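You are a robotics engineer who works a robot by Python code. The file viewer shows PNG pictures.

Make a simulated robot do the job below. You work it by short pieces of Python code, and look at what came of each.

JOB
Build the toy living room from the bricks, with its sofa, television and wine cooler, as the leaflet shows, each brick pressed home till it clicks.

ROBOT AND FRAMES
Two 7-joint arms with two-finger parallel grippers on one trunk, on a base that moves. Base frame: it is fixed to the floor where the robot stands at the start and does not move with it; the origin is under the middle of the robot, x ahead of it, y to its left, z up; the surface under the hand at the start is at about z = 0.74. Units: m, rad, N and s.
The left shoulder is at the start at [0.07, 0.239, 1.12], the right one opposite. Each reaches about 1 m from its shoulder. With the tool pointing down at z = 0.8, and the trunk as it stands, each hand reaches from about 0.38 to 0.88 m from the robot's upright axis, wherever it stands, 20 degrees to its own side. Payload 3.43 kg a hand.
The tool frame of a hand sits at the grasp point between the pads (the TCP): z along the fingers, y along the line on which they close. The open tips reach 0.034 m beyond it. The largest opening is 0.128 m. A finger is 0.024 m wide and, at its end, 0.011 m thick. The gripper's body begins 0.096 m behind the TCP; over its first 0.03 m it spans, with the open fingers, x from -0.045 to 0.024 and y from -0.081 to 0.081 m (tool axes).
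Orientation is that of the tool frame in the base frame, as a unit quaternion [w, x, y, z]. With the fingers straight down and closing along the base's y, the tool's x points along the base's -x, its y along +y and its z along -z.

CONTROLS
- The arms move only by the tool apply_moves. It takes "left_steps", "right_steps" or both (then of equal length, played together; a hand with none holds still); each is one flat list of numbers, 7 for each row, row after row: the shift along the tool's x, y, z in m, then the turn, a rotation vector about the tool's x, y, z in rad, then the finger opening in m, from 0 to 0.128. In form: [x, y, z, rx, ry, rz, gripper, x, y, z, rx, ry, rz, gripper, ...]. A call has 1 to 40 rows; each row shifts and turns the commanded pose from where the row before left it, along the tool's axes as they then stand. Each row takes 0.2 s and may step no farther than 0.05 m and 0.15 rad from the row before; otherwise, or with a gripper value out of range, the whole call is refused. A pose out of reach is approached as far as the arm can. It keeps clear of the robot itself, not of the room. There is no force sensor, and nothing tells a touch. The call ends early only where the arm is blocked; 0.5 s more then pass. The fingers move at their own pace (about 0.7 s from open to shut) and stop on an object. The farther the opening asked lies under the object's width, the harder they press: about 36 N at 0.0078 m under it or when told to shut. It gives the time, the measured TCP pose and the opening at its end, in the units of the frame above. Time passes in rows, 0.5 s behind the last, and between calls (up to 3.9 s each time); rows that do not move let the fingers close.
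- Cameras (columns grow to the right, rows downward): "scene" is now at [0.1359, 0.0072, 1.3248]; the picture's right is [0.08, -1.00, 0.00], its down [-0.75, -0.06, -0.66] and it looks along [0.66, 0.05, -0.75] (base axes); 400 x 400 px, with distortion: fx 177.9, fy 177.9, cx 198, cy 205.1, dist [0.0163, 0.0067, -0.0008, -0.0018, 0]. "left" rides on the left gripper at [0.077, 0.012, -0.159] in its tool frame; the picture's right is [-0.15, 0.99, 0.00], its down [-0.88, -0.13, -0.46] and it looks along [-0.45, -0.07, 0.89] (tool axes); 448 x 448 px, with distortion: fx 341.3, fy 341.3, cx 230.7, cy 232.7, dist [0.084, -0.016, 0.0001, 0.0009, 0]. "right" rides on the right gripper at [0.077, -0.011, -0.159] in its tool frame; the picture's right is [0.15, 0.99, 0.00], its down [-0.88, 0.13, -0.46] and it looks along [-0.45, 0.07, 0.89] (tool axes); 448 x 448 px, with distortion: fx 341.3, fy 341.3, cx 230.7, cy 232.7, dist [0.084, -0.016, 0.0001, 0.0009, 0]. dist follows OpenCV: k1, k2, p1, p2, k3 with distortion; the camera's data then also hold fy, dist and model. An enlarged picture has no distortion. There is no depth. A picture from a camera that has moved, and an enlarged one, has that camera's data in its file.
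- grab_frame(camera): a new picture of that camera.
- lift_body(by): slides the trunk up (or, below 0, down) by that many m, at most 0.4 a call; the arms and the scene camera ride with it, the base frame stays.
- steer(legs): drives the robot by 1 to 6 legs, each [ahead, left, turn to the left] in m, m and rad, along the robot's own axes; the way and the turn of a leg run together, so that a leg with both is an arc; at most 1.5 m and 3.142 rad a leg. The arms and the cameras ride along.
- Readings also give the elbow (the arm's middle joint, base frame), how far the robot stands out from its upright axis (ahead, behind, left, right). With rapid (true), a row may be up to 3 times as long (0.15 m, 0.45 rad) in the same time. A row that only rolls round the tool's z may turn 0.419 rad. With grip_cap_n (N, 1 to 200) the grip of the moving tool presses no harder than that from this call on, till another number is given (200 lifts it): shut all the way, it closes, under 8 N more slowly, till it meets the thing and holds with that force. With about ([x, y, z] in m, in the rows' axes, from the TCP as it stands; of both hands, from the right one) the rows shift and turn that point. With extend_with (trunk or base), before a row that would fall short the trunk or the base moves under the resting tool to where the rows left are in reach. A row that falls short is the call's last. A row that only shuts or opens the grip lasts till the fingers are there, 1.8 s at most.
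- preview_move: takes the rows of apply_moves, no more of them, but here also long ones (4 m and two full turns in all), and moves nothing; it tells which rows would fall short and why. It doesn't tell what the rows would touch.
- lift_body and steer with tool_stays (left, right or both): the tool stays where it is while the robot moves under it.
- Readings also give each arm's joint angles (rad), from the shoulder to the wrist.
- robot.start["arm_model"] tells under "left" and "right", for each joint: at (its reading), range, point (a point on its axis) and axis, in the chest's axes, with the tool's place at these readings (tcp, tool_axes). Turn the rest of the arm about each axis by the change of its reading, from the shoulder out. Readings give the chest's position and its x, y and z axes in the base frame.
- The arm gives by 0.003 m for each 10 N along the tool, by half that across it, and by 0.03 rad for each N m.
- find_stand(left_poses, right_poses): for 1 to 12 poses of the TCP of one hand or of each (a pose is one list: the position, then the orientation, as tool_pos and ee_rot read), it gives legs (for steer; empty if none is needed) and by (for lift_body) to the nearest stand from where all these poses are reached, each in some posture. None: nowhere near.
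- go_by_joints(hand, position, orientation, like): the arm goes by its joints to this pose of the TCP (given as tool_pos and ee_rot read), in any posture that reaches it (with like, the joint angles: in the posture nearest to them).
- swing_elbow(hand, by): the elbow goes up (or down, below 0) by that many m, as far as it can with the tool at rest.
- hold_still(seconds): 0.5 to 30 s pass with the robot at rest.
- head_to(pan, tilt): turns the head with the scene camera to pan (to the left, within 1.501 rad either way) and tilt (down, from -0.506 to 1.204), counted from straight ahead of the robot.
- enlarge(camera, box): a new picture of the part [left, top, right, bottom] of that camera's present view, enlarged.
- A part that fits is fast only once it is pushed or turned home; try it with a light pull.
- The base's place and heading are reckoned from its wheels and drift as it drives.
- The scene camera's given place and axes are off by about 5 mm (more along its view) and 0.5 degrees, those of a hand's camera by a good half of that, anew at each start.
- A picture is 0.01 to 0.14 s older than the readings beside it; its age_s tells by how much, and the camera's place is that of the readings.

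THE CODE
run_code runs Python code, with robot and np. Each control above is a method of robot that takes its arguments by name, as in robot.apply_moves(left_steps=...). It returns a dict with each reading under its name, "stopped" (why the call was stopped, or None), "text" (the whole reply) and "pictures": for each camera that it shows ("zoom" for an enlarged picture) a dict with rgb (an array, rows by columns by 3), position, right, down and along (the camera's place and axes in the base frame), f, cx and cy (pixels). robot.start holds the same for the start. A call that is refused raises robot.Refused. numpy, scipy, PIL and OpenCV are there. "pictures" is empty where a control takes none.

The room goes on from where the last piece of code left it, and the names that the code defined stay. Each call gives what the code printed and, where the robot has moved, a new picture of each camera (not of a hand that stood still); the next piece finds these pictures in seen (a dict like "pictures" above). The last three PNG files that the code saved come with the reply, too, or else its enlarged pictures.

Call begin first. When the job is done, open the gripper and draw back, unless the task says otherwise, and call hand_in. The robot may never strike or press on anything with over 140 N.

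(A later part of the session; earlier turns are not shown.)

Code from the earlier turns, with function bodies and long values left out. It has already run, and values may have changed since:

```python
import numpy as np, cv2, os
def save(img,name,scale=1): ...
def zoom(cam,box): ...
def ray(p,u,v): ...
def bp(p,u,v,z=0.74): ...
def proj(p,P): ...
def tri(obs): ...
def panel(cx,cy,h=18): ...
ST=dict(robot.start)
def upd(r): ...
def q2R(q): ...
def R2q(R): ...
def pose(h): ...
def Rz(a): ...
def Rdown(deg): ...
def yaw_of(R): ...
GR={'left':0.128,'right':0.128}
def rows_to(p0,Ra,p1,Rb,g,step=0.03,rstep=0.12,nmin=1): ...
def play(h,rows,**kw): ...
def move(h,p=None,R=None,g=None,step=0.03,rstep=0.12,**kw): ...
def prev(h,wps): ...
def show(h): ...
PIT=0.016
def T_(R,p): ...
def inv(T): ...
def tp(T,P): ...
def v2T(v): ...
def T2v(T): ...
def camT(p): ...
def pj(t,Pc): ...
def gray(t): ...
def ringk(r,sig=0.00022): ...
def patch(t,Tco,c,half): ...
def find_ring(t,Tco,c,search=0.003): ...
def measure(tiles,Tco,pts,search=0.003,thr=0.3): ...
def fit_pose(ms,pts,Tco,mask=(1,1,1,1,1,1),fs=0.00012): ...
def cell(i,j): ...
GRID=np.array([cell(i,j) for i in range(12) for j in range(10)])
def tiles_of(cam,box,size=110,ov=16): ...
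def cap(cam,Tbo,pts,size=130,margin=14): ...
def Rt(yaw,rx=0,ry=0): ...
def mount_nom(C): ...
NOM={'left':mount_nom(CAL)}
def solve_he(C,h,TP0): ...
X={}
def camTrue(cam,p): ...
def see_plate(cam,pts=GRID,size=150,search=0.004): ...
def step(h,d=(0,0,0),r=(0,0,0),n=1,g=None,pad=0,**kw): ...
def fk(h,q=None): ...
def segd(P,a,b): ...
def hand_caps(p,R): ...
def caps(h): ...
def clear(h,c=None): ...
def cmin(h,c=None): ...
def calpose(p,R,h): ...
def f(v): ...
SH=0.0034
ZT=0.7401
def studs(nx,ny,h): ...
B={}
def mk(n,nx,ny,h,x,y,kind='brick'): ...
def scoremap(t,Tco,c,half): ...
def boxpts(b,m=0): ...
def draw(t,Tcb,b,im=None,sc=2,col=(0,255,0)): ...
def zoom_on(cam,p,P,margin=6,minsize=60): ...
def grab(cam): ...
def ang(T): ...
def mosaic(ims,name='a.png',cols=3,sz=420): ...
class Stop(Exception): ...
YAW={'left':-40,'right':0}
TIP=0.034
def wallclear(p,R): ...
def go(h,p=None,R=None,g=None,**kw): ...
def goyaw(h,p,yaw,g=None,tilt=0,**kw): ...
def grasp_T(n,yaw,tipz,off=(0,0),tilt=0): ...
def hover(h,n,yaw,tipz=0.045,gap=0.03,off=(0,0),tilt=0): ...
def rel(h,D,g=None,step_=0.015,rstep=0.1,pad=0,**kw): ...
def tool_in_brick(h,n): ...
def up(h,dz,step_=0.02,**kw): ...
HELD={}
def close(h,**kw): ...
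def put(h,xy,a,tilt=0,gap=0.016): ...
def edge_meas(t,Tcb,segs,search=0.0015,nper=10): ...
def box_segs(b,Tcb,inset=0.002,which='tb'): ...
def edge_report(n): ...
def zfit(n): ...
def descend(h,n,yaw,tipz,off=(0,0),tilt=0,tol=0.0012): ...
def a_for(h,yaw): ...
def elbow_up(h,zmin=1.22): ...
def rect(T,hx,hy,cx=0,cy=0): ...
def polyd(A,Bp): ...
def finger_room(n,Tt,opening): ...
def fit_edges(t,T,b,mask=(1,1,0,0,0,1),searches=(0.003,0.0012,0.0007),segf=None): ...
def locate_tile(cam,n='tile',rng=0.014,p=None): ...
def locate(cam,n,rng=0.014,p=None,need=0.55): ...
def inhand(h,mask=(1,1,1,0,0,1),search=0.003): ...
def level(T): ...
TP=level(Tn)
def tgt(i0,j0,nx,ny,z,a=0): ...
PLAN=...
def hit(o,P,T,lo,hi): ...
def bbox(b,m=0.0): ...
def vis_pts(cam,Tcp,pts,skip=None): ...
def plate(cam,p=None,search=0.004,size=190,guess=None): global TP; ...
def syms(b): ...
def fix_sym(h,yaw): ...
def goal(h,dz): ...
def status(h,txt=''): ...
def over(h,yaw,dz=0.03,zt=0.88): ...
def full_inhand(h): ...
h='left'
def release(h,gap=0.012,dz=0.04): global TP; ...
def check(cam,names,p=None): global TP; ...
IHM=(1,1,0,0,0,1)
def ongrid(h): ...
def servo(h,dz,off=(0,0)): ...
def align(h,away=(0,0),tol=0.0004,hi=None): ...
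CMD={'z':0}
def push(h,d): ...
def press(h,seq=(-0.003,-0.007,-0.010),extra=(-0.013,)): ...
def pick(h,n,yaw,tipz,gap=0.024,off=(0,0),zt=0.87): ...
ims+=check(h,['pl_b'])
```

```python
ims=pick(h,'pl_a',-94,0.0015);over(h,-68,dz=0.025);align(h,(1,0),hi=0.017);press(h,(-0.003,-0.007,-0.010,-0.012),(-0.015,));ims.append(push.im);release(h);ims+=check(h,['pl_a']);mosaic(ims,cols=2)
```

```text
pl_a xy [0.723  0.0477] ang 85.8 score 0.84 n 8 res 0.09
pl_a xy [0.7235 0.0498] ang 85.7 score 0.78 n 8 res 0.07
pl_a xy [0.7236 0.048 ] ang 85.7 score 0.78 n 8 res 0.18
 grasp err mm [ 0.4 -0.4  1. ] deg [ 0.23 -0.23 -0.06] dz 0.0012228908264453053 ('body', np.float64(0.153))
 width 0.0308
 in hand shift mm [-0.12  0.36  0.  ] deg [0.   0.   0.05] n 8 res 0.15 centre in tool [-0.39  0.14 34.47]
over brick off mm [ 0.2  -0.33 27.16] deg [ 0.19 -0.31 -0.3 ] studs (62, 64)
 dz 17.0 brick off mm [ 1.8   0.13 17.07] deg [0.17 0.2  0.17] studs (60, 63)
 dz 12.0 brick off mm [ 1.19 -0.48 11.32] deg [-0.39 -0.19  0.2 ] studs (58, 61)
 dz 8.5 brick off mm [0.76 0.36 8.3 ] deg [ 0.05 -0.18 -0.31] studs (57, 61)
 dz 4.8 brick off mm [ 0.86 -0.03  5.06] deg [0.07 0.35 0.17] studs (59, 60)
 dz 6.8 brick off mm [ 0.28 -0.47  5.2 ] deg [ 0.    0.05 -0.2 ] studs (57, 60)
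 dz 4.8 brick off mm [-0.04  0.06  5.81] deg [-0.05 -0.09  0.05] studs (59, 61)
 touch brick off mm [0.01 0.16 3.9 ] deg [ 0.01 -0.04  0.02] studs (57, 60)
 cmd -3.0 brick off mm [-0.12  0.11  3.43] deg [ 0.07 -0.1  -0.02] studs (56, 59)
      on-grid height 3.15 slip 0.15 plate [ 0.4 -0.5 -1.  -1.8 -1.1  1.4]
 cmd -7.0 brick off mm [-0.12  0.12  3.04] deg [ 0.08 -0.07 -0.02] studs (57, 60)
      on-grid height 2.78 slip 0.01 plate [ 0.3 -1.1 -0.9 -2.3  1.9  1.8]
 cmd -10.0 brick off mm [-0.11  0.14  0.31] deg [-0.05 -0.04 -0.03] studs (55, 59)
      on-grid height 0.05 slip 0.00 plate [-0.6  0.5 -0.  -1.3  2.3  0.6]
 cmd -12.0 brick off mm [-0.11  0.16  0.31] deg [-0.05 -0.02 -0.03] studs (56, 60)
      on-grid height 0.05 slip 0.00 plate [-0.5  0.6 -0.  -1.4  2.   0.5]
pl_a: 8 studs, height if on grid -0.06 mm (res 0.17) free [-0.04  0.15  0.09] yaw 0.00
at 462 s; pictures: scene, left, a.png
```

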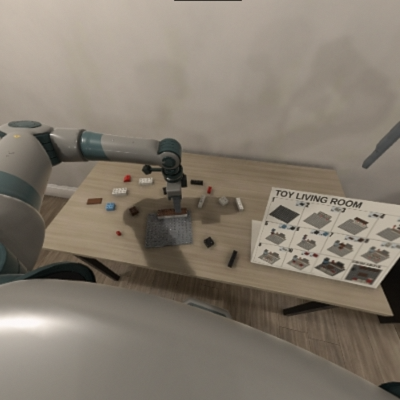

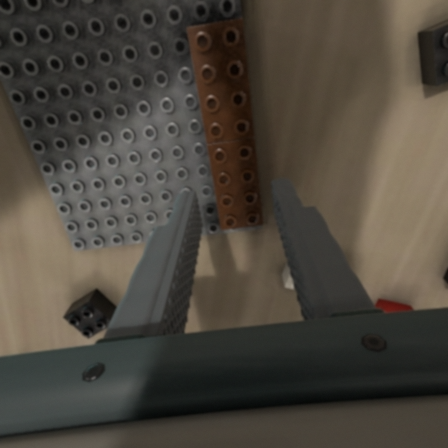

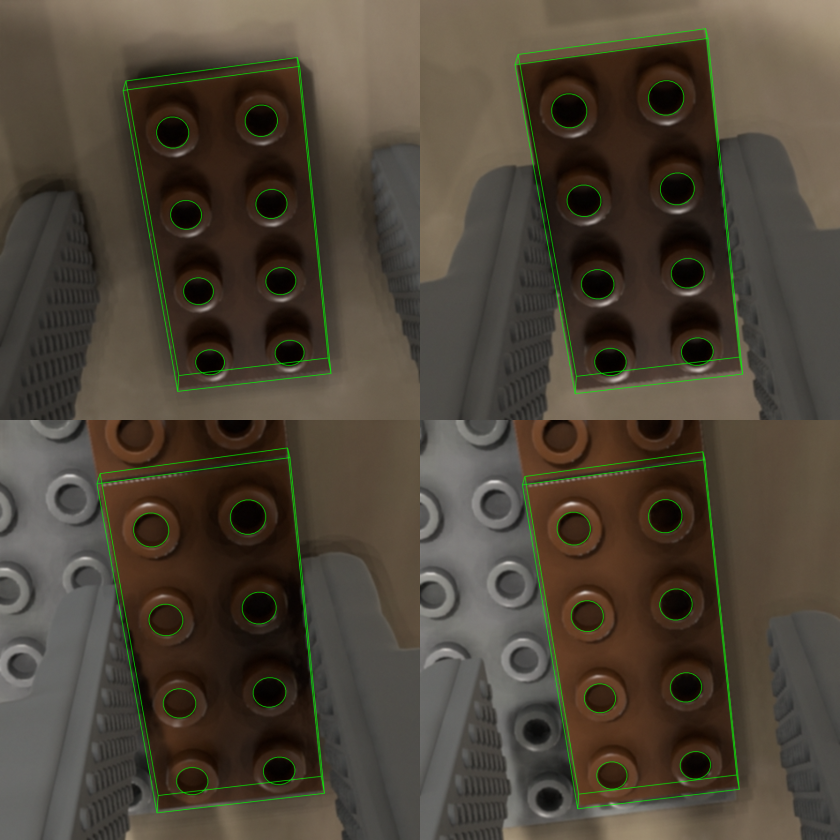

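```python
def camTrue(cam,p): return p['Tc'] if 'Tc' in p else camT(p)@inv(NOM[cam])@X[cam]
_loc3=locate
USEPLATE=[False]
def locate(cam,n,rng=0.014,p=None,need=0.55):
    p=p or grab(cam)
    if USEPLATE[0]:
        p=dict(p);p['Tc']=TP@inv(plate(cam,p))
    a0=ang(B[n]['T']);im=_loc3(cam,n,rng,p,need)
    if n=='round':
        t,T,ms,Tc=B[n]['last'];D=T_(Rz(np.radians(a0-ang(B[n]['T']))),[0,0,0]);B[n]['T']=B[n]['T']@D;B[n]['last']=(t,T@D,ms,Tc);im=draw(t,T@D,B[n])
    return im
B['round']['T']=T_(Rz(np.radians(-68)),[0.3565,0.428,ZT]);B['round']['known']=True
goyaw(h,pose(h)[0]*[1,1,0]+[0,0,0.88],-68);goyaw(h,[0.36,0.42,0.86],-68,g=0.07,pad=1);show(h)
USEPLATE[0]=True
ims=[locate(h,'round'),locate(h,'br22')];mosaic(ims,cols=2,sz=600);print(plate.info)
```

```text
left pos [0.359  0.4213 0.8586] yaw -68.24 tilt [-0.03  0.16] w 0.0696 q [1.211, 1.482, -1.637, 2.382, 1.229, -1.307, -0.236] elb [0.1435, 0.6655, 1.1952]
Traceback (most recent call last):
  File "code57", line 16, in <module>
    ims=[locate(h,'round'),locate(h,'br22')];mosaic(ims,cols=2,sz=600);print(plate.info)
         ~~~~~~^^^^^^^^^^^
  File "code57", line 8, in locate
    p=dict(p);p['Tc']=TP@inv(plate(cam,p))
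                             ~~~~~^^^^^^^
  File "code46", line 30, in plate
    if len(ms)<12 or np.median(res)>0.0001 or len(ms)<0.6*len(pts): raise Stop('plate fit poor %d/%d %f'%(len(ms),len(pts),np.median(res)))
                                                                    ^^^^^^^^^^^^^^^^^^^^^^^^^^^^^^^^^^^^^^^^^^^^^^^^^^^^^^^^^^^^^^^^^^^^^^^
Stop: plate fit poor 8/8 0.000024
at 465 s; pictures: scene, left, 1281_zoom.png
```

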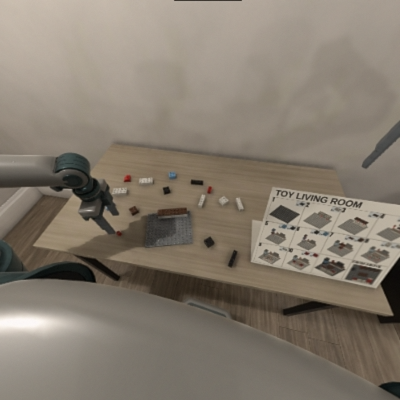

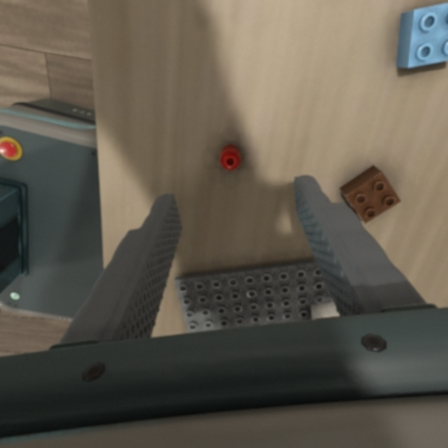

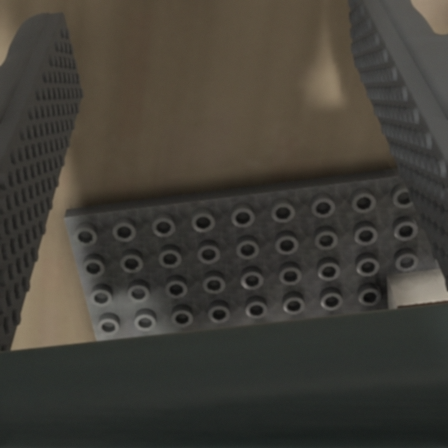

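```python
USEPLATE[0]=False
locate(h,'round');locate(h,'br22')
ims=pick(h,'round',-68,0.007,zt=0.85);over(h,-68,dz=0.02);ims.append(inhand(h,IHM)[0]);mosaic(ims,sz=500)
```

```text
round xy [0.353  0.4296] ang -80.0 score 0.90 n 1 res 0.00
br22 xy [0.4707 0.4259] ang -37.4 score 0.86 n 4 res 0.06
round xy [0.3531 0.4292] ang -80.0 score 0.87 n 1 res 0.00
round xy [0.3529 0.4294] ang -80.0 score 0.74 n 1 res 0.00
Traceback (most recent call last):
  File "code34", line 14, in descend
    locate(h,n,rng=0.005);zfit(n)
    ~~~~~~^^^^^^^^^^^^^^^
  File "code57", line 9, in locate
    a0=ang(B[n]['T']);im=_loc3(cam,n,rng,p,need)
                         ~~~~~^^^^^^^^^^^^^^^^^^
  File "code43", line 34, in locate
    return locate_tile(cam,n,rng,p) if n=='tile' else _loc2(cam,n,rng,p,need)
                                                      ~~~~~^^^^^^^^^^^^^^^^^^
  File "code30", line 26, in locate
    B[n]['T'],B[n]['known']=old;save(im,'fail.png');raise Stop('not found '+n)
                                                    ^^^^^^^^^^^^^^^^^^^^^^^^^^
Stop: not found round
at 468 s; pictures: scene, left, fail.png
```

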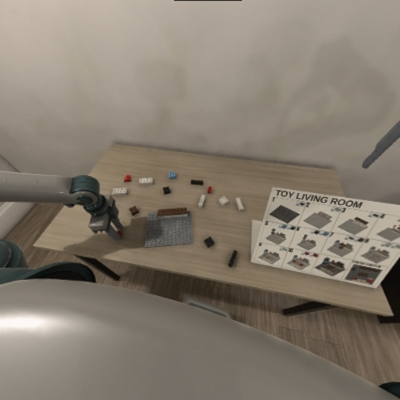

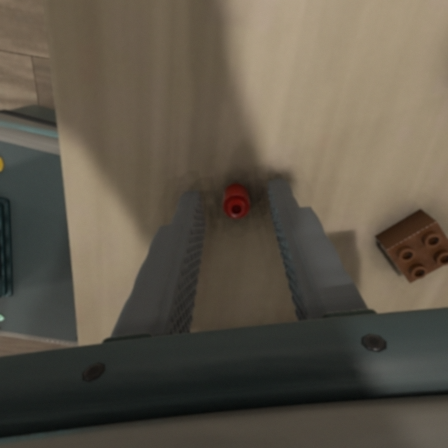

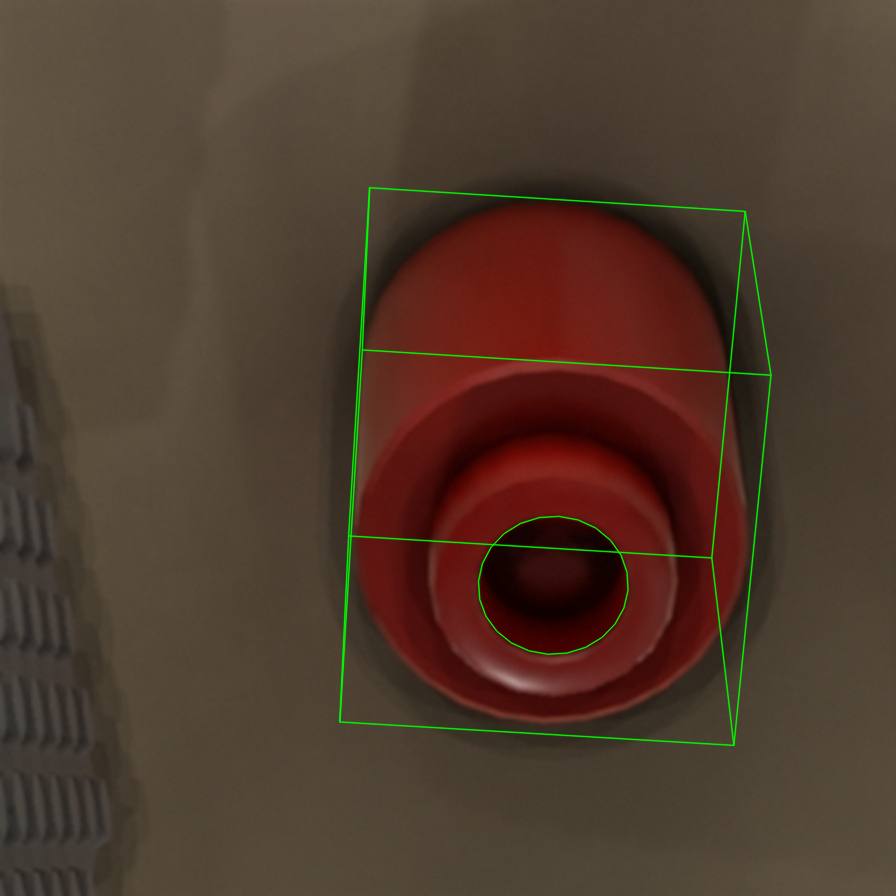

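```python
print([m[2] for m in B['round']['last'][2]])
_loc4=locate
def locate(cam,n,rng=0.014,p=None,need=0.5): return _loc4(cam,n,rng,p,0.4 if n=='round' else need)
locate(h,'round',rng=0.005)
ims=[descend(h,'round',-68,0.007)];close(h);up(h,0.05,pad=1);ims.append(inhand(h,IHM)[0])
over(h,-68,dz=0.02);ims.append(inhand(h,IHM)[0]);mosaic(ims,sz=500)
```

```text
[0.5347684621810913]
round xy [0.3529 0.4294] ang -80.0 score 0.74 n 1 res 0.00
round xy [0.353 0.429] ang -80.0 score 0.75 n 1 res 0.00
round xy [0.3538 0.4297] ang -80.0 score 0.71 n 1 res 0.00
 grasp err mm [ 0.3  1.1 -0.5] deg [ 0.35  0.07 -0.3 ] dz None ('body', np.float64(0.481))
 width 0.014
 in hand shift mm [0.44 0.98 0.  ] deg [0. 0. 0.] n 1 res 0.00 centre in tool [-0.82  0.11 41.49]
over brick off mm [ 0.21 -0.94 18.85] deg [ 0.03 -0.01 -0.05] studs (65, 65)
 in hand shift mm [-0.06  0.07  0.  ] deg [0. 0. 0.] n 1 res 0.00 centre in tool [-0.76  0.17 41.49]
at 475 s; pictures: scene, left, a.png
```

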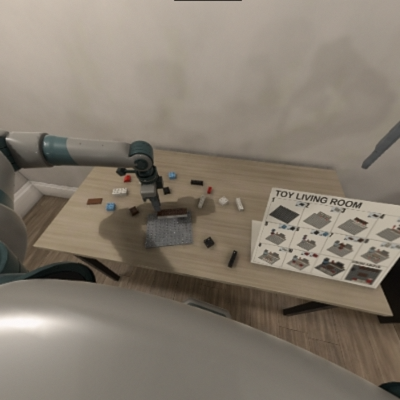

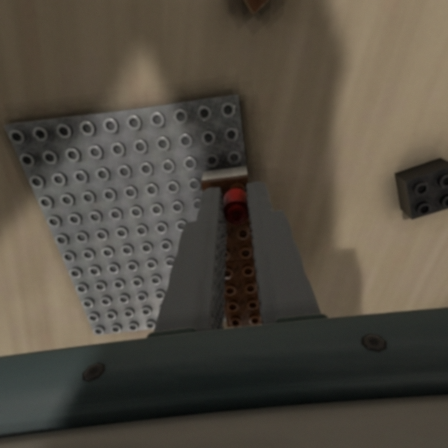

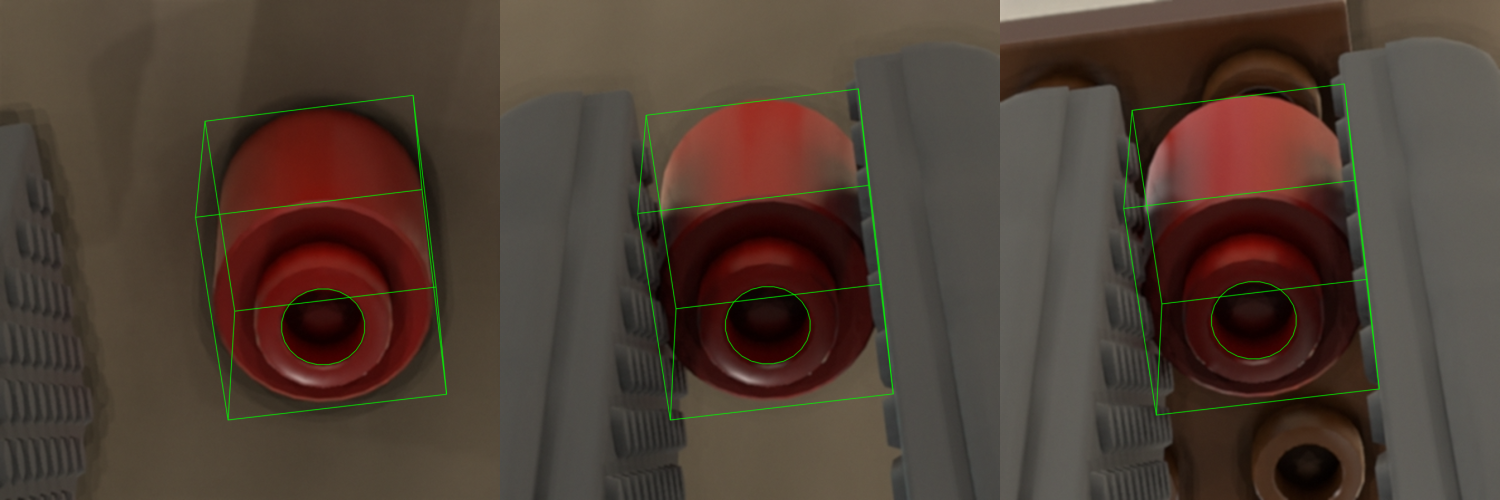

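```python
align(h);press(h,(-0.001,-0.004,-0.007),(-0.010,));ims=[push.im];release(h);ims+=check(h,['round']);ims+=[zoom('scene',[148,198,178,228])['rgb']];mosaic(ims,sz=500)
```

```text
dz 12.0 brick off mm [-0.27 -0.16 11.68] deg [ 0.11  0.   -0.01] studs (62, 62)
 dz 8.0 brick off mm [-0.15  0.32  7.58] deg [-0.41  0.09 -0.03] studs (61, 61)
 dz 4.8 brick off mm [-0.02 -0.29  5.24] deg [-0.1   0.08 -0.01] studs (60, 60)
 touch brick off mm [0.54 0.12 2.47] deg [-0.06  0.06 -0.09] studs (61, 61)
 cmd -1.0 brick off mm [0.55 0.1  0.41] deg [-0.    0.09 -0.02] studs (61, 61)
      on-grid height 1.69 slip 0.02 plate [-1.6  0.3 -0.7 -0.4  0.3 -0.9]
 cmd -4.0 brick off mm [ 0.6   0.1  -0.76] deg [ 0.06  0.1  -0.02] studs (61, 61)
      on-grid height 0.62 slip 0.00 plate [-2.6  1.  -0.2 -0.7  0.7 -1.6]
 cmd -7.0 brick off mm [ 0.61  0.09 -0.86] deg [ 0.05  0.09 -0.02] studs (61, 61)
      on-grid height 0.53 slip 0.01 plate [-2.6  1.  -0.3 -0.3  0.9 -1.6]
round: 1 studs, height if on grid +0.59 mm (res 0.13)
at 483 s; pictures: scene, left, a.png
```

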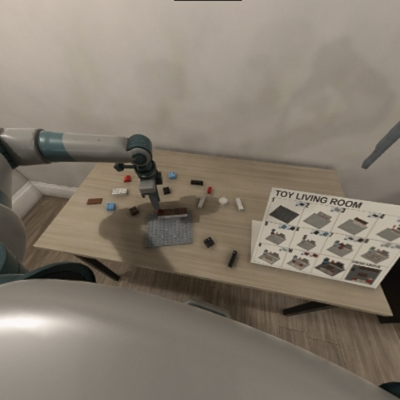

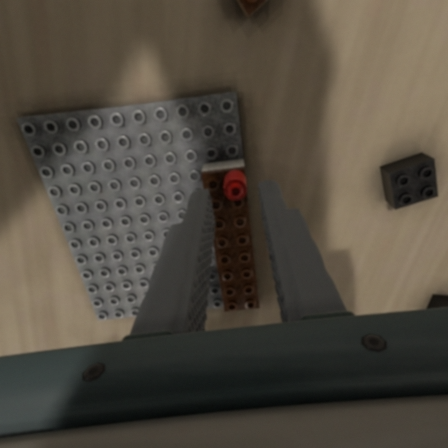

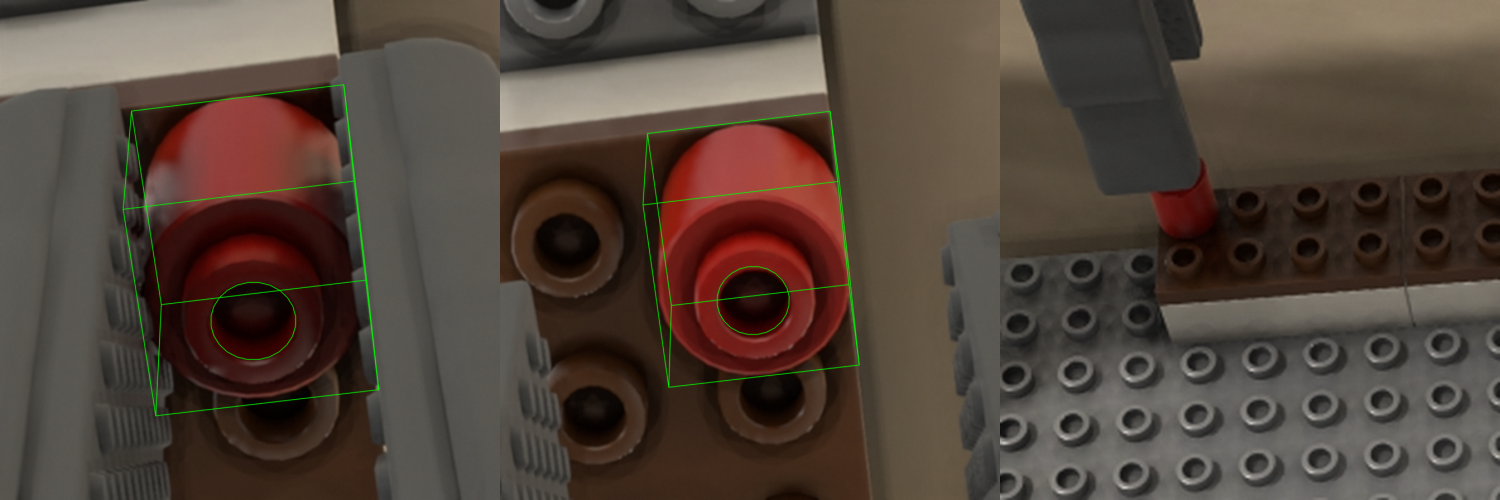

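```python
ims=pick(h,'k14a',-80,0.007);over(h,-68,dz=0.03);align(h);press(h,(-0.002,-0.006,-0.009),(-0.012,));ims.append(push.im);release(h);ims+=check(h,['k14a','round']);mosaic(ims,cols=3)
```

```text
k14a xy [0.719  0.2016] ang -80.6 score 0.81 n 4 res 0.06
k14a xy [0.718  0.2025] ang -80.7 score 0.78 n 4 res 0.07
k14a xy [0.7197 0.2027] ang -80.8 score 0.78 n 4 res 0.06
 grasp err mm [-0.3  0.4 -0.3] deg [-0.   -0.04  0.23] dz 0.00034484331744841223 ('body', np.float64(0.262))
 width 0.0143
 in hand shift mm [0.09 0.47 0.  ] deg [-0.   -0.    0.07] n 4 res 0.22 centre in tool [ 0.29  0.07 41.26]
over brick off mm [ 1.3  -2.55 29.97] deg [-0.19 -0.05  0.08] studs (76, 80)
 dz 12.0 brick off mm [ 0.38  0.97 12.61] deg [-0.17 -0.06  0.07] studs (71, 71)
 dz 8.0 brick off mm [-0.36  0.04  7.4 ] deg [ 0.22 -0.05  0.07] studs (70, 71)
 dz 4.8 brick off mm [-0.08 -0.29  4.34] deg [-0.21 -0.02 -0.39] studs (69, 70)
 dz 6.8 brick off mm [-0.02 -0.1   6.17] deg [0.13 0.   0.04] studs (71, 72)
 touch brick off mm [-0.01  0.11  3.8 ] deg [0.24 0.05 0.23] studs (67, 68)
 cmd -2.0 brick off mm [-0.12  0.13  2.93] deg [ 0.21 -0.04  0.11] studs (67, 68)
      on-grid height 2.69 slip 0.10 plate [-1.2  1.  -0.5 -2.7 -0.5 -0.8]
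 cmd -6.0 brick off mm [-0.09  0.14  0.17] deg [0.07 0.02 0.05] studs (66, 67)
      on-grid height 0.03 slip 0.01 plate [-1.4  0.3 -0.2  0.1  0.7 -2.7]
 cmd -9.0 brick off mm [-0.08  0.15  0.17] deg [0.07 0.03 0.04] studs (66, 67)
      on-grid height 0.04 slip 0.00 plate [-1.4  0.3 -0.2 -0.1  0.8 -2.7]
k14a: 4 studs, height if on grid +0.06 mm (res 0.13) free [-0.14  0.09  0.45] yaw 0.11
round: 1 studs, height if on grid +2.41 mm (res 0.30)
at 504 s; pictures: scene, left, a.png
```

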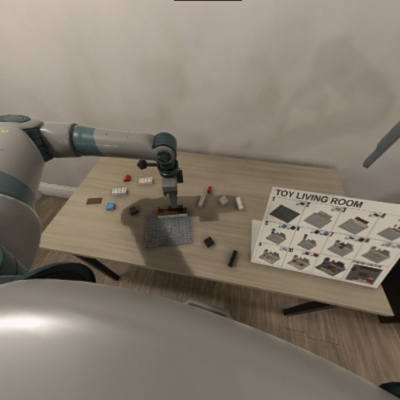

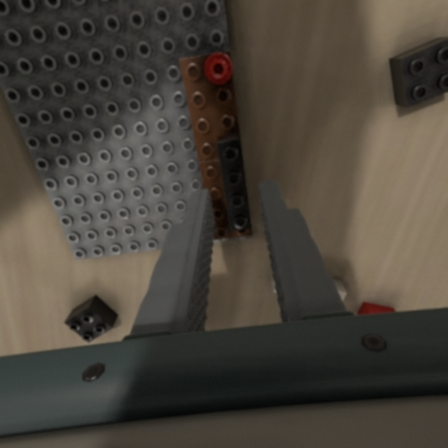

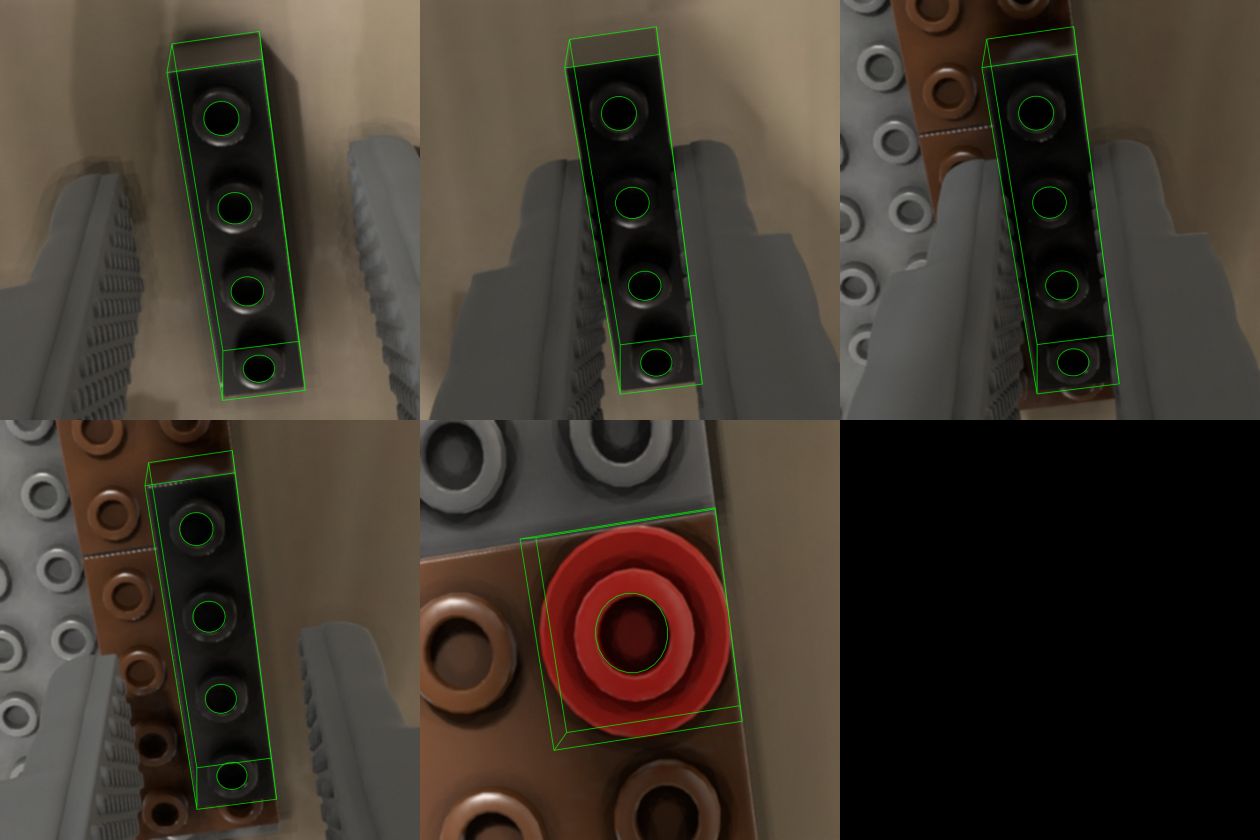

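```python
goyaw(h,pose(h)[0]*[1,1,0]+[0,0,0.89],-68);goyaw(h,[0.40,0.06,0.88],-10,g=0.11,pad=1);show(h);print(cmin(h))
ims=[locate(h,'k22a',rng=0.018)]
goyaw(h,[0.385,-0.02,0.87],-5,g=0.07,pad=1);show(h);print(cmin(h))
ims.append(locate(h,'k14b',rng=0.018));mosaic(ims,cols=2)
G,yaw,w=grasp_T('k14b',0,0.007);T=B['k14b']['T']@G;print(yaw,{k:float(v) for k,v in clear(h,hand_caps(T[:3,3],T[:3,:3])).items()})
```

```text
left pos [0.4034 0.0572 0.882 ] yaw -9.63 tilt [0.02 0.23] w 0.11 q [1.255, 0.436, -1.559, 2.286, 1.272, -1.669, 1.676] elb [0.4588, 0.3918, 1.0952]
('f2', np.float64(0.093))
k22a xy [0.4212 0.06  ] ang -41.5 score 0.82 n 4 res 0.01
left pos [ 0.3838 -0.0184  0.8708] yaw -5.04 tilt [-0.11  0.01] w 0.0703 q [1.215, 0.23, -1.569, 2.19, 1.237, -1.703, 1.855] elb [0.4768, 0.3026, 1.0741]
('f2', np.float64(0.051))
k14b xy [ 0.3835 -0.0427] ang -9.6 score 0.84 n 4 res 0.07
-9.644138959288089 {'wrist': 0.057, 'body': 0.047, 'cam': 0.1, 'f1': 0.118, 'f2': 0.008}
at 508 s; pictures: scene, left, a.png
```

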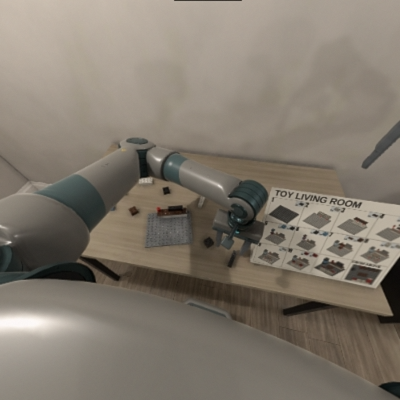

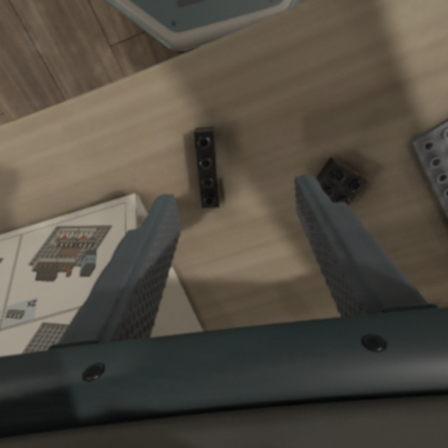

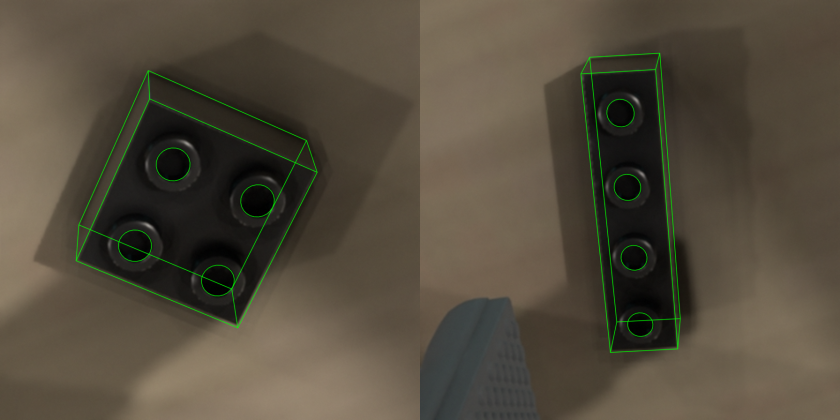

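```python
print('leaflet corner',bp(grab(h),135,193,0.745))
_hc=hand_caps
def hand_caps(p,R,w=None):
    c=_hc(p,R);T=T_(R,p);f=lambda *v:tp(T,np.array(v,float));w=(GR['left'] if w is None else w);w=max(w,0.035)/2+0.008
    c.update(f1=(f(0,w,-.1),f(0,w,.03),0.015),f2=(f(0,-w,-.1),f(0,-w,.03),0.015));return c
def caps(h):
    P=fk(h);c=hand_caps(*pose(h),ST[h+'_gripper_width']);c.update(upper=(P[1],P[3],0.07),fore=(P[3],P[5],0.06));return c
ims=pick(h,'k14b',-10,0.007,zt=0.86);goyaw(h,[0.39,0.04,0.89],-10);over(h,-68,dz=0.03,zt=0.89);align(h);press(h,(-0.002,-0.006,-0.009),(-0.012,));ims.append(push.im);release(h);ims+=check(h,['k14b']);mosaic(ims,cols=2)
```

```text
leaflet corner [ 0.3926 -0.1075  0.745 ]
  near leaflet f2 0.034
k14b xy [ 0.3823 -0.0425] ang -9.7 score 0.80 n 4 res 0.14
k14b xy [ 0.382  -0.0416] ang -9.5 score 0.72 n 4 res 0.14
k14b xy [ 0.3835 -0.0439] ang -9.6 score 0.73 n 4 res 0.13
 grasp err mm [ 0.1  0.1 -1.1] deg [-0.13 -0.05  0.09] dz 0.000974078666541589 ('f2', np.float64(0.026))
 width 0.0141
 in hand shift mm [ 0.15  0.29 -0.  ] deg [0.   0.   0.05] n 4 res 0.39 centre in tool [-0.22  0.06 42.08]
over brick off mm [ 0.81  0.44 29.3 ] deg [-0.09  0.28 -0.11] studs (80, 84)
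 dz 12.0 brick off mm [ 1.66  0.13 11.58] deg [ 0.09 -0.01 -0.12] studs (75, 79)
 dz 8.0 brick off mm [ 0.08 -0.15  8.34] deg [ 0.23 -0.2  -0.11] studs (75, 78)
 dz 4.8 brick off mm [ 0.01 -0.52  4.9 ] deg [-0.24  0.28 -0.14] studs (75, 78)
 dz 6.8 brick off mm [-0.34 -0.08  5.34] deg [-0.14 -0.05  0.34] studs (76, 78)
 touch brick off mm [-0.    0.05  3.9 ] deg [0.17 0.01 0.21] studs (76, 79)
 cmd -2.0 brick off mm [0.   0.07 3.05] deg [0.3  0.   0.22] studs (77, 79)
      on-grid height 3.13 slip 0.02 plate [-0.4 -0.1  1.3 -0.8 -0.  -0.1]
 cmd -6.0 brick off mm [-0.    0.14  0.08] deg [ 0.21 -0.02  0.23] studs (76, 78)
      on-grid height 0.12 slip 0.01 plate [ 0.4 -0.8  0.   0.3  0.5  1.3]
 cmd -9.0 brick off mm [0.01 0.15 0.08] deg [ 0.21 -0.01  0.2 ] studs (76, 78)
      on-grid height 0.16 slip 0.01 plate [ 0.5 -0.7 -0.1  0.2  0.3  1.5]
k14b: 4 studs, height if on grid +0.12 mm (res 0.10) free [-0.12  0.02  0.44] yaw 0.23
at 529 s; pictures: scene, left, a.png
```

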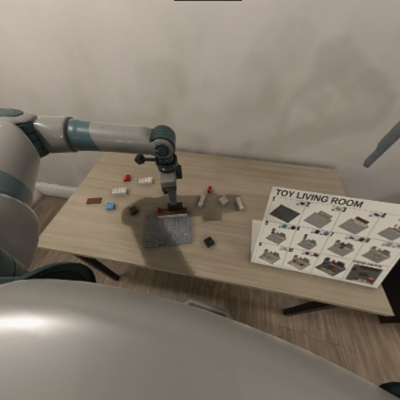

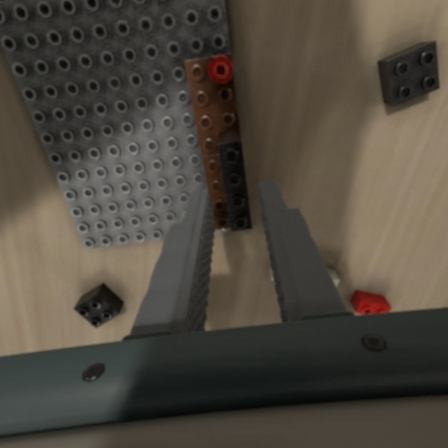

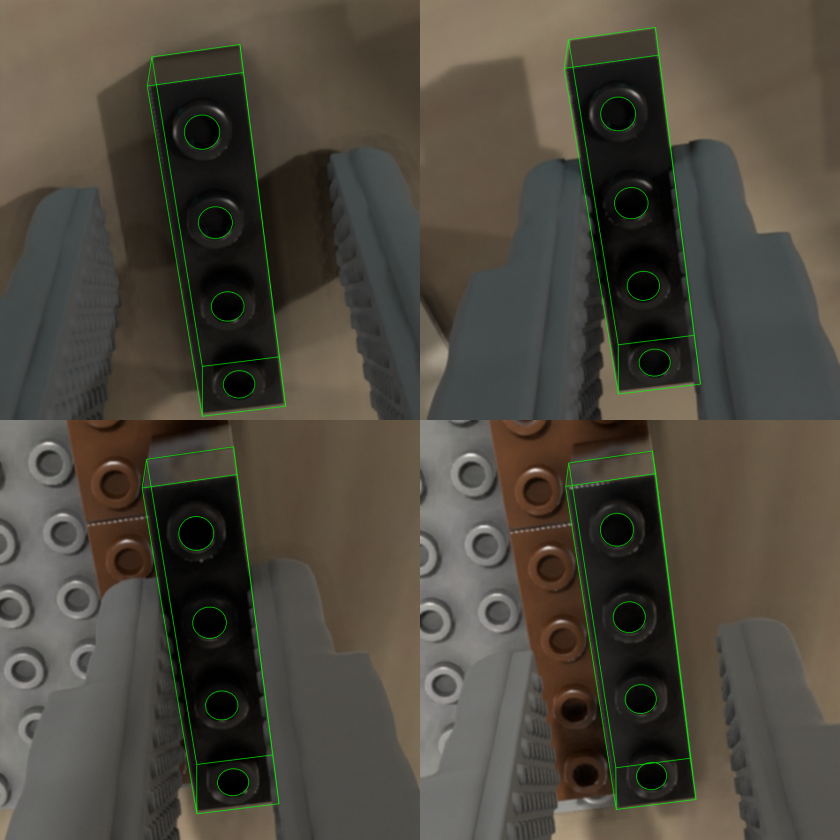

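```python
def nvis(n,yaw,tipz=0.007):
    k=np.round((yaw-ang(TP@PLAN[n]))/90);G=T_(Rt(90*k),[0,0,tipz+TIP]);Tt=PLAN[n]@G;Tcp=inv(Tt@X[h])
    sv=(HELD.get(h),ST[h+'_gripper_width']);HELD[h]=dict(n=n,T=inv(G));ST[h+'_gripper_width']=(B[n]['ny'] if k%2==0 else B[n]['nx'])*PIT
    ok=vis_pts(h,Tcp,GRID);HELD[h],ST[h+'_gripper_width']=sv
    uv=pj(dict(f=341.3*1.02,cx=230.7,cy=232.7),tp(Tcp,GRID));ok&=(uv.min(1)>8)&(uv.max(1)<440)
    T=TP@Tt;return int(ok.sum()),robot.preview_move(left_steps=[float(x) for r_ in rows_to(*pose(h),T[:3,3],T[:3,:3],0.05,1,1.) for x in r_])['text'][:60]
for n in['k22a','k22b','br22','w24b','w24c','w22','red12','slope']:
    for yaw in(-68,22,-158): print(n,yaw,nvis(n,yaw))
```

```text
k22a -68 (18, 'every row is in reach')
k22a 22 (60, 'every row is in reach')
k22a -158 (26, 'every row is in reach')
k22b -68 (29, 'every row is in reach')
k22b 22 (82, 'every row is in reach')
k22b -158 (51, 'every row is in reach')
br22 -68 (55, 'every row is in reach')
br22 22 (70, 'every row is in reach')
br22 -158 (42, 'every row is in reach')
w24b -68 (49, 'every row is in reach')
w24b 22 (18, 'every row is in reach')
w24b -158 (69, 'every row is in reach')
w24c -68 (51, 'every row is in reach')
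w24c 22 (21, 'every row is in reach')
w24c -158 (66, 'every row is in reach')
w22 -68 (48, 'every row is in reach')
w22 22 (43, 'every row is in reach')
w22 -158 (63, 'every row is in reach')
red12 -68 (49, 'every row is in reach')
red12 22 (40, 'every row is in reach')
red12 -158 (77, 'every row is in reach')
slope -68 (50, 'every row is in reach')
slope 22 (42, 'every row is in reach')
slope -158 (70, 'every row is in reach')
at 529 s; pictures: scene
```

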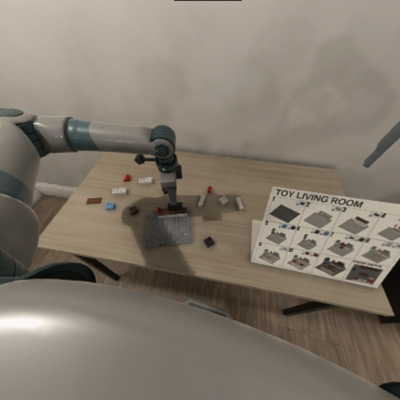

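```python
def place_room(h,gap=0.012):
    H=HELD[h];Tt=goal(h,0);out=[(9,'')];tipz=Tt[2,3]-TIP
    for sy in(-1,1):
        for th,z0 in((0.0115,0),(0.019,0.035)):
            F=rect(Tt,0.0125,(th+gap/2)/2,0,sy*(H['w']/2+(th+gap/2)/2))
            for m,b in B.items():
                if b.get('placed') and PLAN[m][2,3]+b['h']+SH>tipz+z0-0.001: out.append((round(polyd(F,rect(PLAN[m],b['nx']*PIT/2,b['ny']*PIT/2))*1e3,1),m))
    return min(out)
def build(n,pyaw,yaw,tipz=0.007,away=(0,0),seq=(-0.002,-0.006,-0.009),extra=(-0.012,),dz=0.03,off=(0,0),gap=0.012,chk=()):
    ims=pick(h,n,pyaw,tipz,off=off,zt=0.9);fix_sym(h,yaw);r=place_room(h,gap);print('room',r)
    if r[0]<0.8: raise Stop('no finger room')
    over(h,yaw,dz=dz,zt=0.9);align(h,away);press(h,seq,extra);ims.append(push.im);release(h,gap);ims+=check(h,[n]+list(chk));return ims[1:]
ims=build('k22a',-41,22);ims+=build('blue_a',27,22);mosaic(ims)
```

```text
k22a xy [0.4225 0.0609] ang -41.5 score 0.80 n 4 res 0.02
k22a xy [0.4223 0.0614] ang -41.5 score 0.73 n 4 res 0.06
k22a xy [0.4225 0.0604] ang -41.6 score 0.74 n 4 res 0.04
 grasp err mm [0.7 0.6 0. ] deg [-0.09 -0.28 -0.01] dz -0.00022667157266234583 ('body', np.float64(0.095))
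 width 0.0305
 in hand shift mm [0.16 0.7  0.  ] deg [-0.   -0.    0.07] n 4 res 0.13 centre in tool [-0.67  0.07 40.99]
room (np.float64(4.4), 'pl_b')
over brick off mm [-1.75 -0.04 28.67] deg [ 0.15 -0.03  0.13] studs (65, 66)
 dz 12.0 brick off mm [ 0.77  0.1  11.34] deg [ 0.05 -0.14  0.13] studs (64, 65)
 dz 8.0 brick off mm [0.21 0.18 8.58] deg [ 0.07 -0.12  0.13] studs (61, 63)
 dz 4.8 brick off mm [-0.83  0.27  5.34] deg [ 0.08 -0.17  0.14] studs (61, 63)
 dz 6.8 brick off mm [-0.48 -0.02  5.94] deg [-0.44  0.37 -0.33] studs (60, 62)
 dz 4.8 brick off mm [-0.33 -0.43  5.5 ] deg [-0.04 -0.1   0.16] studs (57, 61)
 dz 6.8 brick off mm [-0.01  0.37  6.47] deg [ 0.05  0.01 -0.06] studs (58, 61)
 touch brick off mm [0.16 0.46 3.61] deg [ 0.07  0.22 -0.2 ] studs (60, 61)
 cmd -2.0 brick off mm [-0.1   0.45  2.27] deg [ 0.17  0.25 -0.11] studs (59, 60)
      on-grid height 3.10 slip 0.04 plate [ 0.7  0.9  0.4 -0.2 -1.7 -0.5]
 cmd -6.0 brick off mm [-0.1   0.45 -0.66] deg [ 0.07  0.31 -0.13] studs (56, 59)
      on-grid height 0.25 slip 0.00 plate [ 0.6  0.2  0.3  0.  -2.3 -1.6]
 cmd -9.0 brick off mm [-0.09  0.44 -0.71] deg [ 0.1   0.31 -0.14] studs (57, 59)
      on-grid height 0.17 slip 0.01 plate [ 0.6  0.3  0.3 -0.4 -2.  -2. ]
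k22a: 4 studs, height if on grid +0.09 mm (res 0.08) free [-0.02 -0.02  0.14] yaw -0.19
blue_a xy [0.7301 0.3391] ang -62.5 score 0.82 n 4 res 0.08
blue_a xy [0.7297 0.3408] ang -62.8 score 0.72 n 4 res 0.08
blue_a xy [0.73   0.3405] ang -62.9 score 0.72 n 4 res 0.06
 grasp err mm [ 0.6 -0.1 -0.5] deg [-0.   -0.18  0.14] dz -3.883133432902586e-05 ('cam', np.float64(0.379))
 width 0.0303
 in hand shift mm [0.04 0.24 0.  ] deg [-0.    0.    0.07] n 4 res 0.14 centre in tool [-0.67  0.11 41.48]
room (np.float64(4.4), 'pl_b')
over brick off mm [-0.47  1.33 32.21] deg [-0.15  0.17 -0.05] studs (77, 77)
 dz 12.0 brick off mm [-0.    0.   12.11] deg [-0.08  0.22 -0.06] studs (68, 69)
 dz 8.0 brick off mm [ 0.4  -0.2   8.17] deg [-0.19 -0.26 -0.05] studs (64, 66)
 dz 4.8 brick off mm [-0.02  0.07  4.02] deg [ 0.22 -0.34  0.09] studs (64, 65)
 touch brick off mm [0.02 0.07 3.66] deg [0.28 0.02 0.04] studs (64, 66)
 cmd -2.0 brick off mm [-0.03  0.08  1.97] deg [0.18 0.25 0.01] studs (64, 66)
      on-grid height 2.00 slip 0.02 plate [-0.5  0.3 -1.3 -0.7 -5.1 -3. ]
 cmd -6.0 brick off mm [-0.02  0.08  0.39] deg [0.19 0.36 0.03] studs (61, 65)
      on-grid height 0.44 slip 0.00 plate [-1.1 -0.1 -0.6 -1.7 -3.  -2.2]
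 cmd -9.0 brick off mm [-0.01  0.09  0.35] deg [0.2  0.37 0.03] studs (61, 65)
      on-grid height 0.41 slip 0.01 plate [-1.1 -0.1 -0.6 -1.7 -3.  -2.3]
blue_a: 4 studs, height if on grid +0.25 mm (res 0.07) free [ 0.05 -0.13  0.57] yaw -0.05
at 577 s; pictures: scene, left, a.png
```

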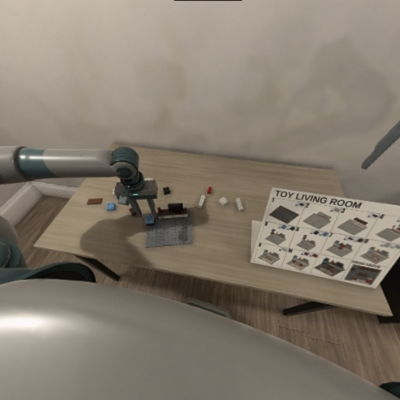

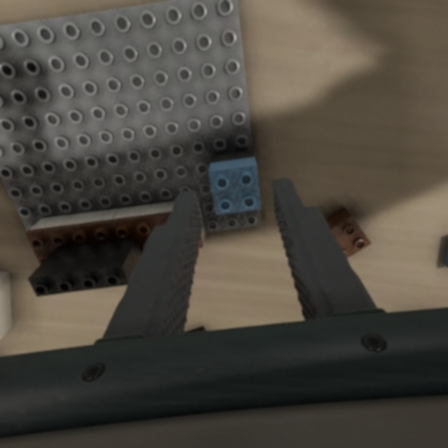

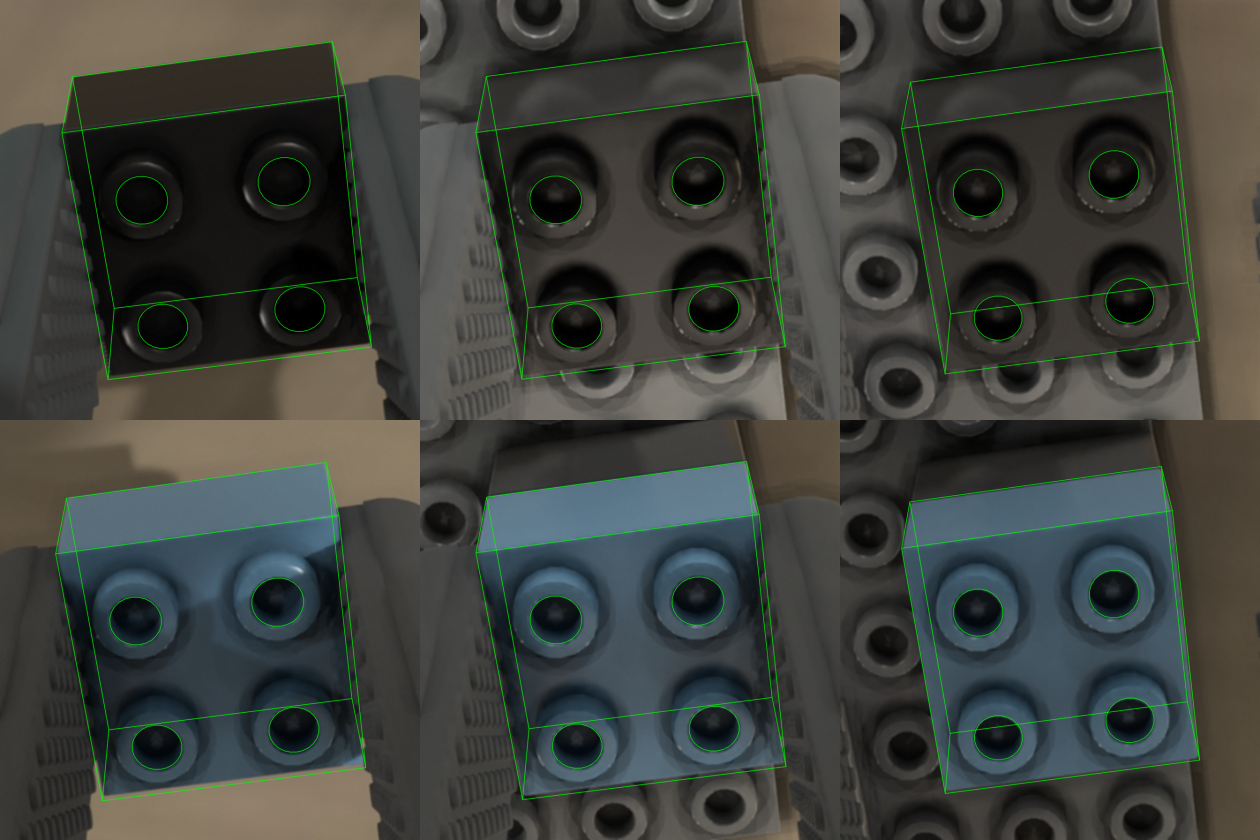

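```python
ims=build('blue_b',-68,22);ims+=build('k22b',-55,22);mosaic(ims)
```

```text
blue_b xy [0.462  0.5361] ang -67.9 score 0.82 n 4 res 0.07
blue_b xy [0.4627 0.535 ] ang -67.9 score 0.74 n 4 res 0.07
blue_b xy [0.463  0.5363] ang -68.0 score 0.71 n 4 res 0.07
 grasp err mm [-0.1  0.1 -0.2] deg [0.2  0.24 0.03] dz -0.00037621912427523996 ('upper', np.float64(0.548))
 width 0.0302
 in hand shift mm [0.43 0.11 0.  ] deg [ 0.   -0.    0.11] n 4 res 0.13 centre in tool [-0.47  0.1  41.22]
room (9, '')
over brick off mm [-2.28  2.8  31.04] deg [ 0.34 -0.02  0.14] studs (78, 79)
 dz 12.0 brick off mm [ 0.67 -0.28 11.15] deg [-0.14  0.02  0.17] studs (74, 77)
 dz 8.0 brick off mm [-0.69 -0.4   8.05] deg [ 0.12  0.03 -0.2 ] studs (75, 75)
 dz 4.8 brick off mm [-0.63  0.42  4.16] deg [ 0.27  0.   -0.15] studs (73, 74)
 dz 6.8 brick off mm [ 1.55 -0.    5.89] deg [-0.23  0.1   0.15] studs (72, 76)
 dz 4.8 brick off mm [-0.1  -0.24  5.39] deg [-0.29  0.06  0.15] studs (73, 75)
 touch brick off mm [0.09 0.06 3.31] deg [0.18 0.01 0.04] studs (73, 75)
 cmd -2.0 brick off mm [0.   0.18 0.54] deg [ 0.12 -0.03 -0.03] studs (71, 73)
      on-grid height 0.84 slip 0.12 plate [ 1.2 -0.8 -0.3 -3.8 -3.2  1.7]
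 cmd -6.0 brick off mm [0.03 0.17 0.01] deg [ 0.31  0.16 -0.08] studs (70, 72)
      on-grid height 0.14 slip 0.02 plate [ 0.8 -1.   0.2 -3.2 -3.1  0.6]
 cmd -9.0 brick off mm [0.02 0.17 0.03] deg [ 0.34  0.18 -0.05] studs (69, 72)
      on-grid height 0.13 slip 0.02 plate [ 0.8 -1.   0.2 -3.  -3.3  0.4]
blue_b: 4 studs, height if on grid +0.17 mm (res 0.22) free [-0.18 -0.25  0.87] yaw -0.36
k22b xy [0.6258 0.3307] ang -54.8 score 0.79 n 4 res 0.03
k22b xy [0.6259 0.3305] ang -54.8 score 0.72 n 4 res 0.08
k22b xy [0.6254 0.3299] ang -54.9 score 0.73 n 4 res 0.06
 grasp err mm [ 0.   0.1 -0.5] deg [-0.1  -0.25  0.01] dz -0.00041444075670368785 ('body', np.float64(0.335))
 width 0.0301
 in hand shift mm [0.05 0.22 0.  ] deg [-0.    0.   -0.03] n 4 res 0.10 centre in tool [ 0.13  0.08 41.54]
room (9, '')
over brick off mm [-1.71 -1.19 29.22] deg [-0.11  0.22 -0.09] studs (83, 85)
 dz 12.0 brick off mm [-0.2   0.58 11.77] deg [-0.08  0.23 -0.05] studs (78, 80)
 dz 8.0 brick off mm [0.02 0.45 8.18] deg [-0.16 -0.24 -0.07] studs (77, 79)
 dz 4.8 brick off mm [-0.12 -0.23  5.21] deg [ 0.34  0.19 -0.07] studs (76, 79)
 touch brick off mm [-0.07 -0.15  3.71] deg [ 0.05 -0.04 -0.17] studs (78, 80)
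 cmd -2.0 brick off mm [-0.04 -0.06  1.34] deg [-0.1  -0.12 -0.11] studs (78, 79)
      on-grid height 1.28 slip 0.09 plate [-0.   0.7 -0.2 -2.3 -3.7  1.5]
 cmd -6.0 brick off mm [-0.02 -0.03  0.25] deg [ 0.07  0.01 -0.07] studs (77, 79)
      on-grid height 0.12 slip 0.01 plate [ 1.2 -0.2 -0.1 -1.4 -3.6  3.3]
 cmd -9.0 brick off mm [-0.01 -0.04  0.3 ] deg [ 0.12 -0.   -0.07] studs (77, 79)
      on-grid height 0.11 slip 0.01 plate [ 1.2 -0.2 -0.1 -2.4 -3.4  3.4]
k22b: 4 studs, height if on grid +0.64 mm (res 0.10) free [-0.04  0.09  0.4 ] yaw -0.11
at 628 s; pictures: scene, left, a.png
```

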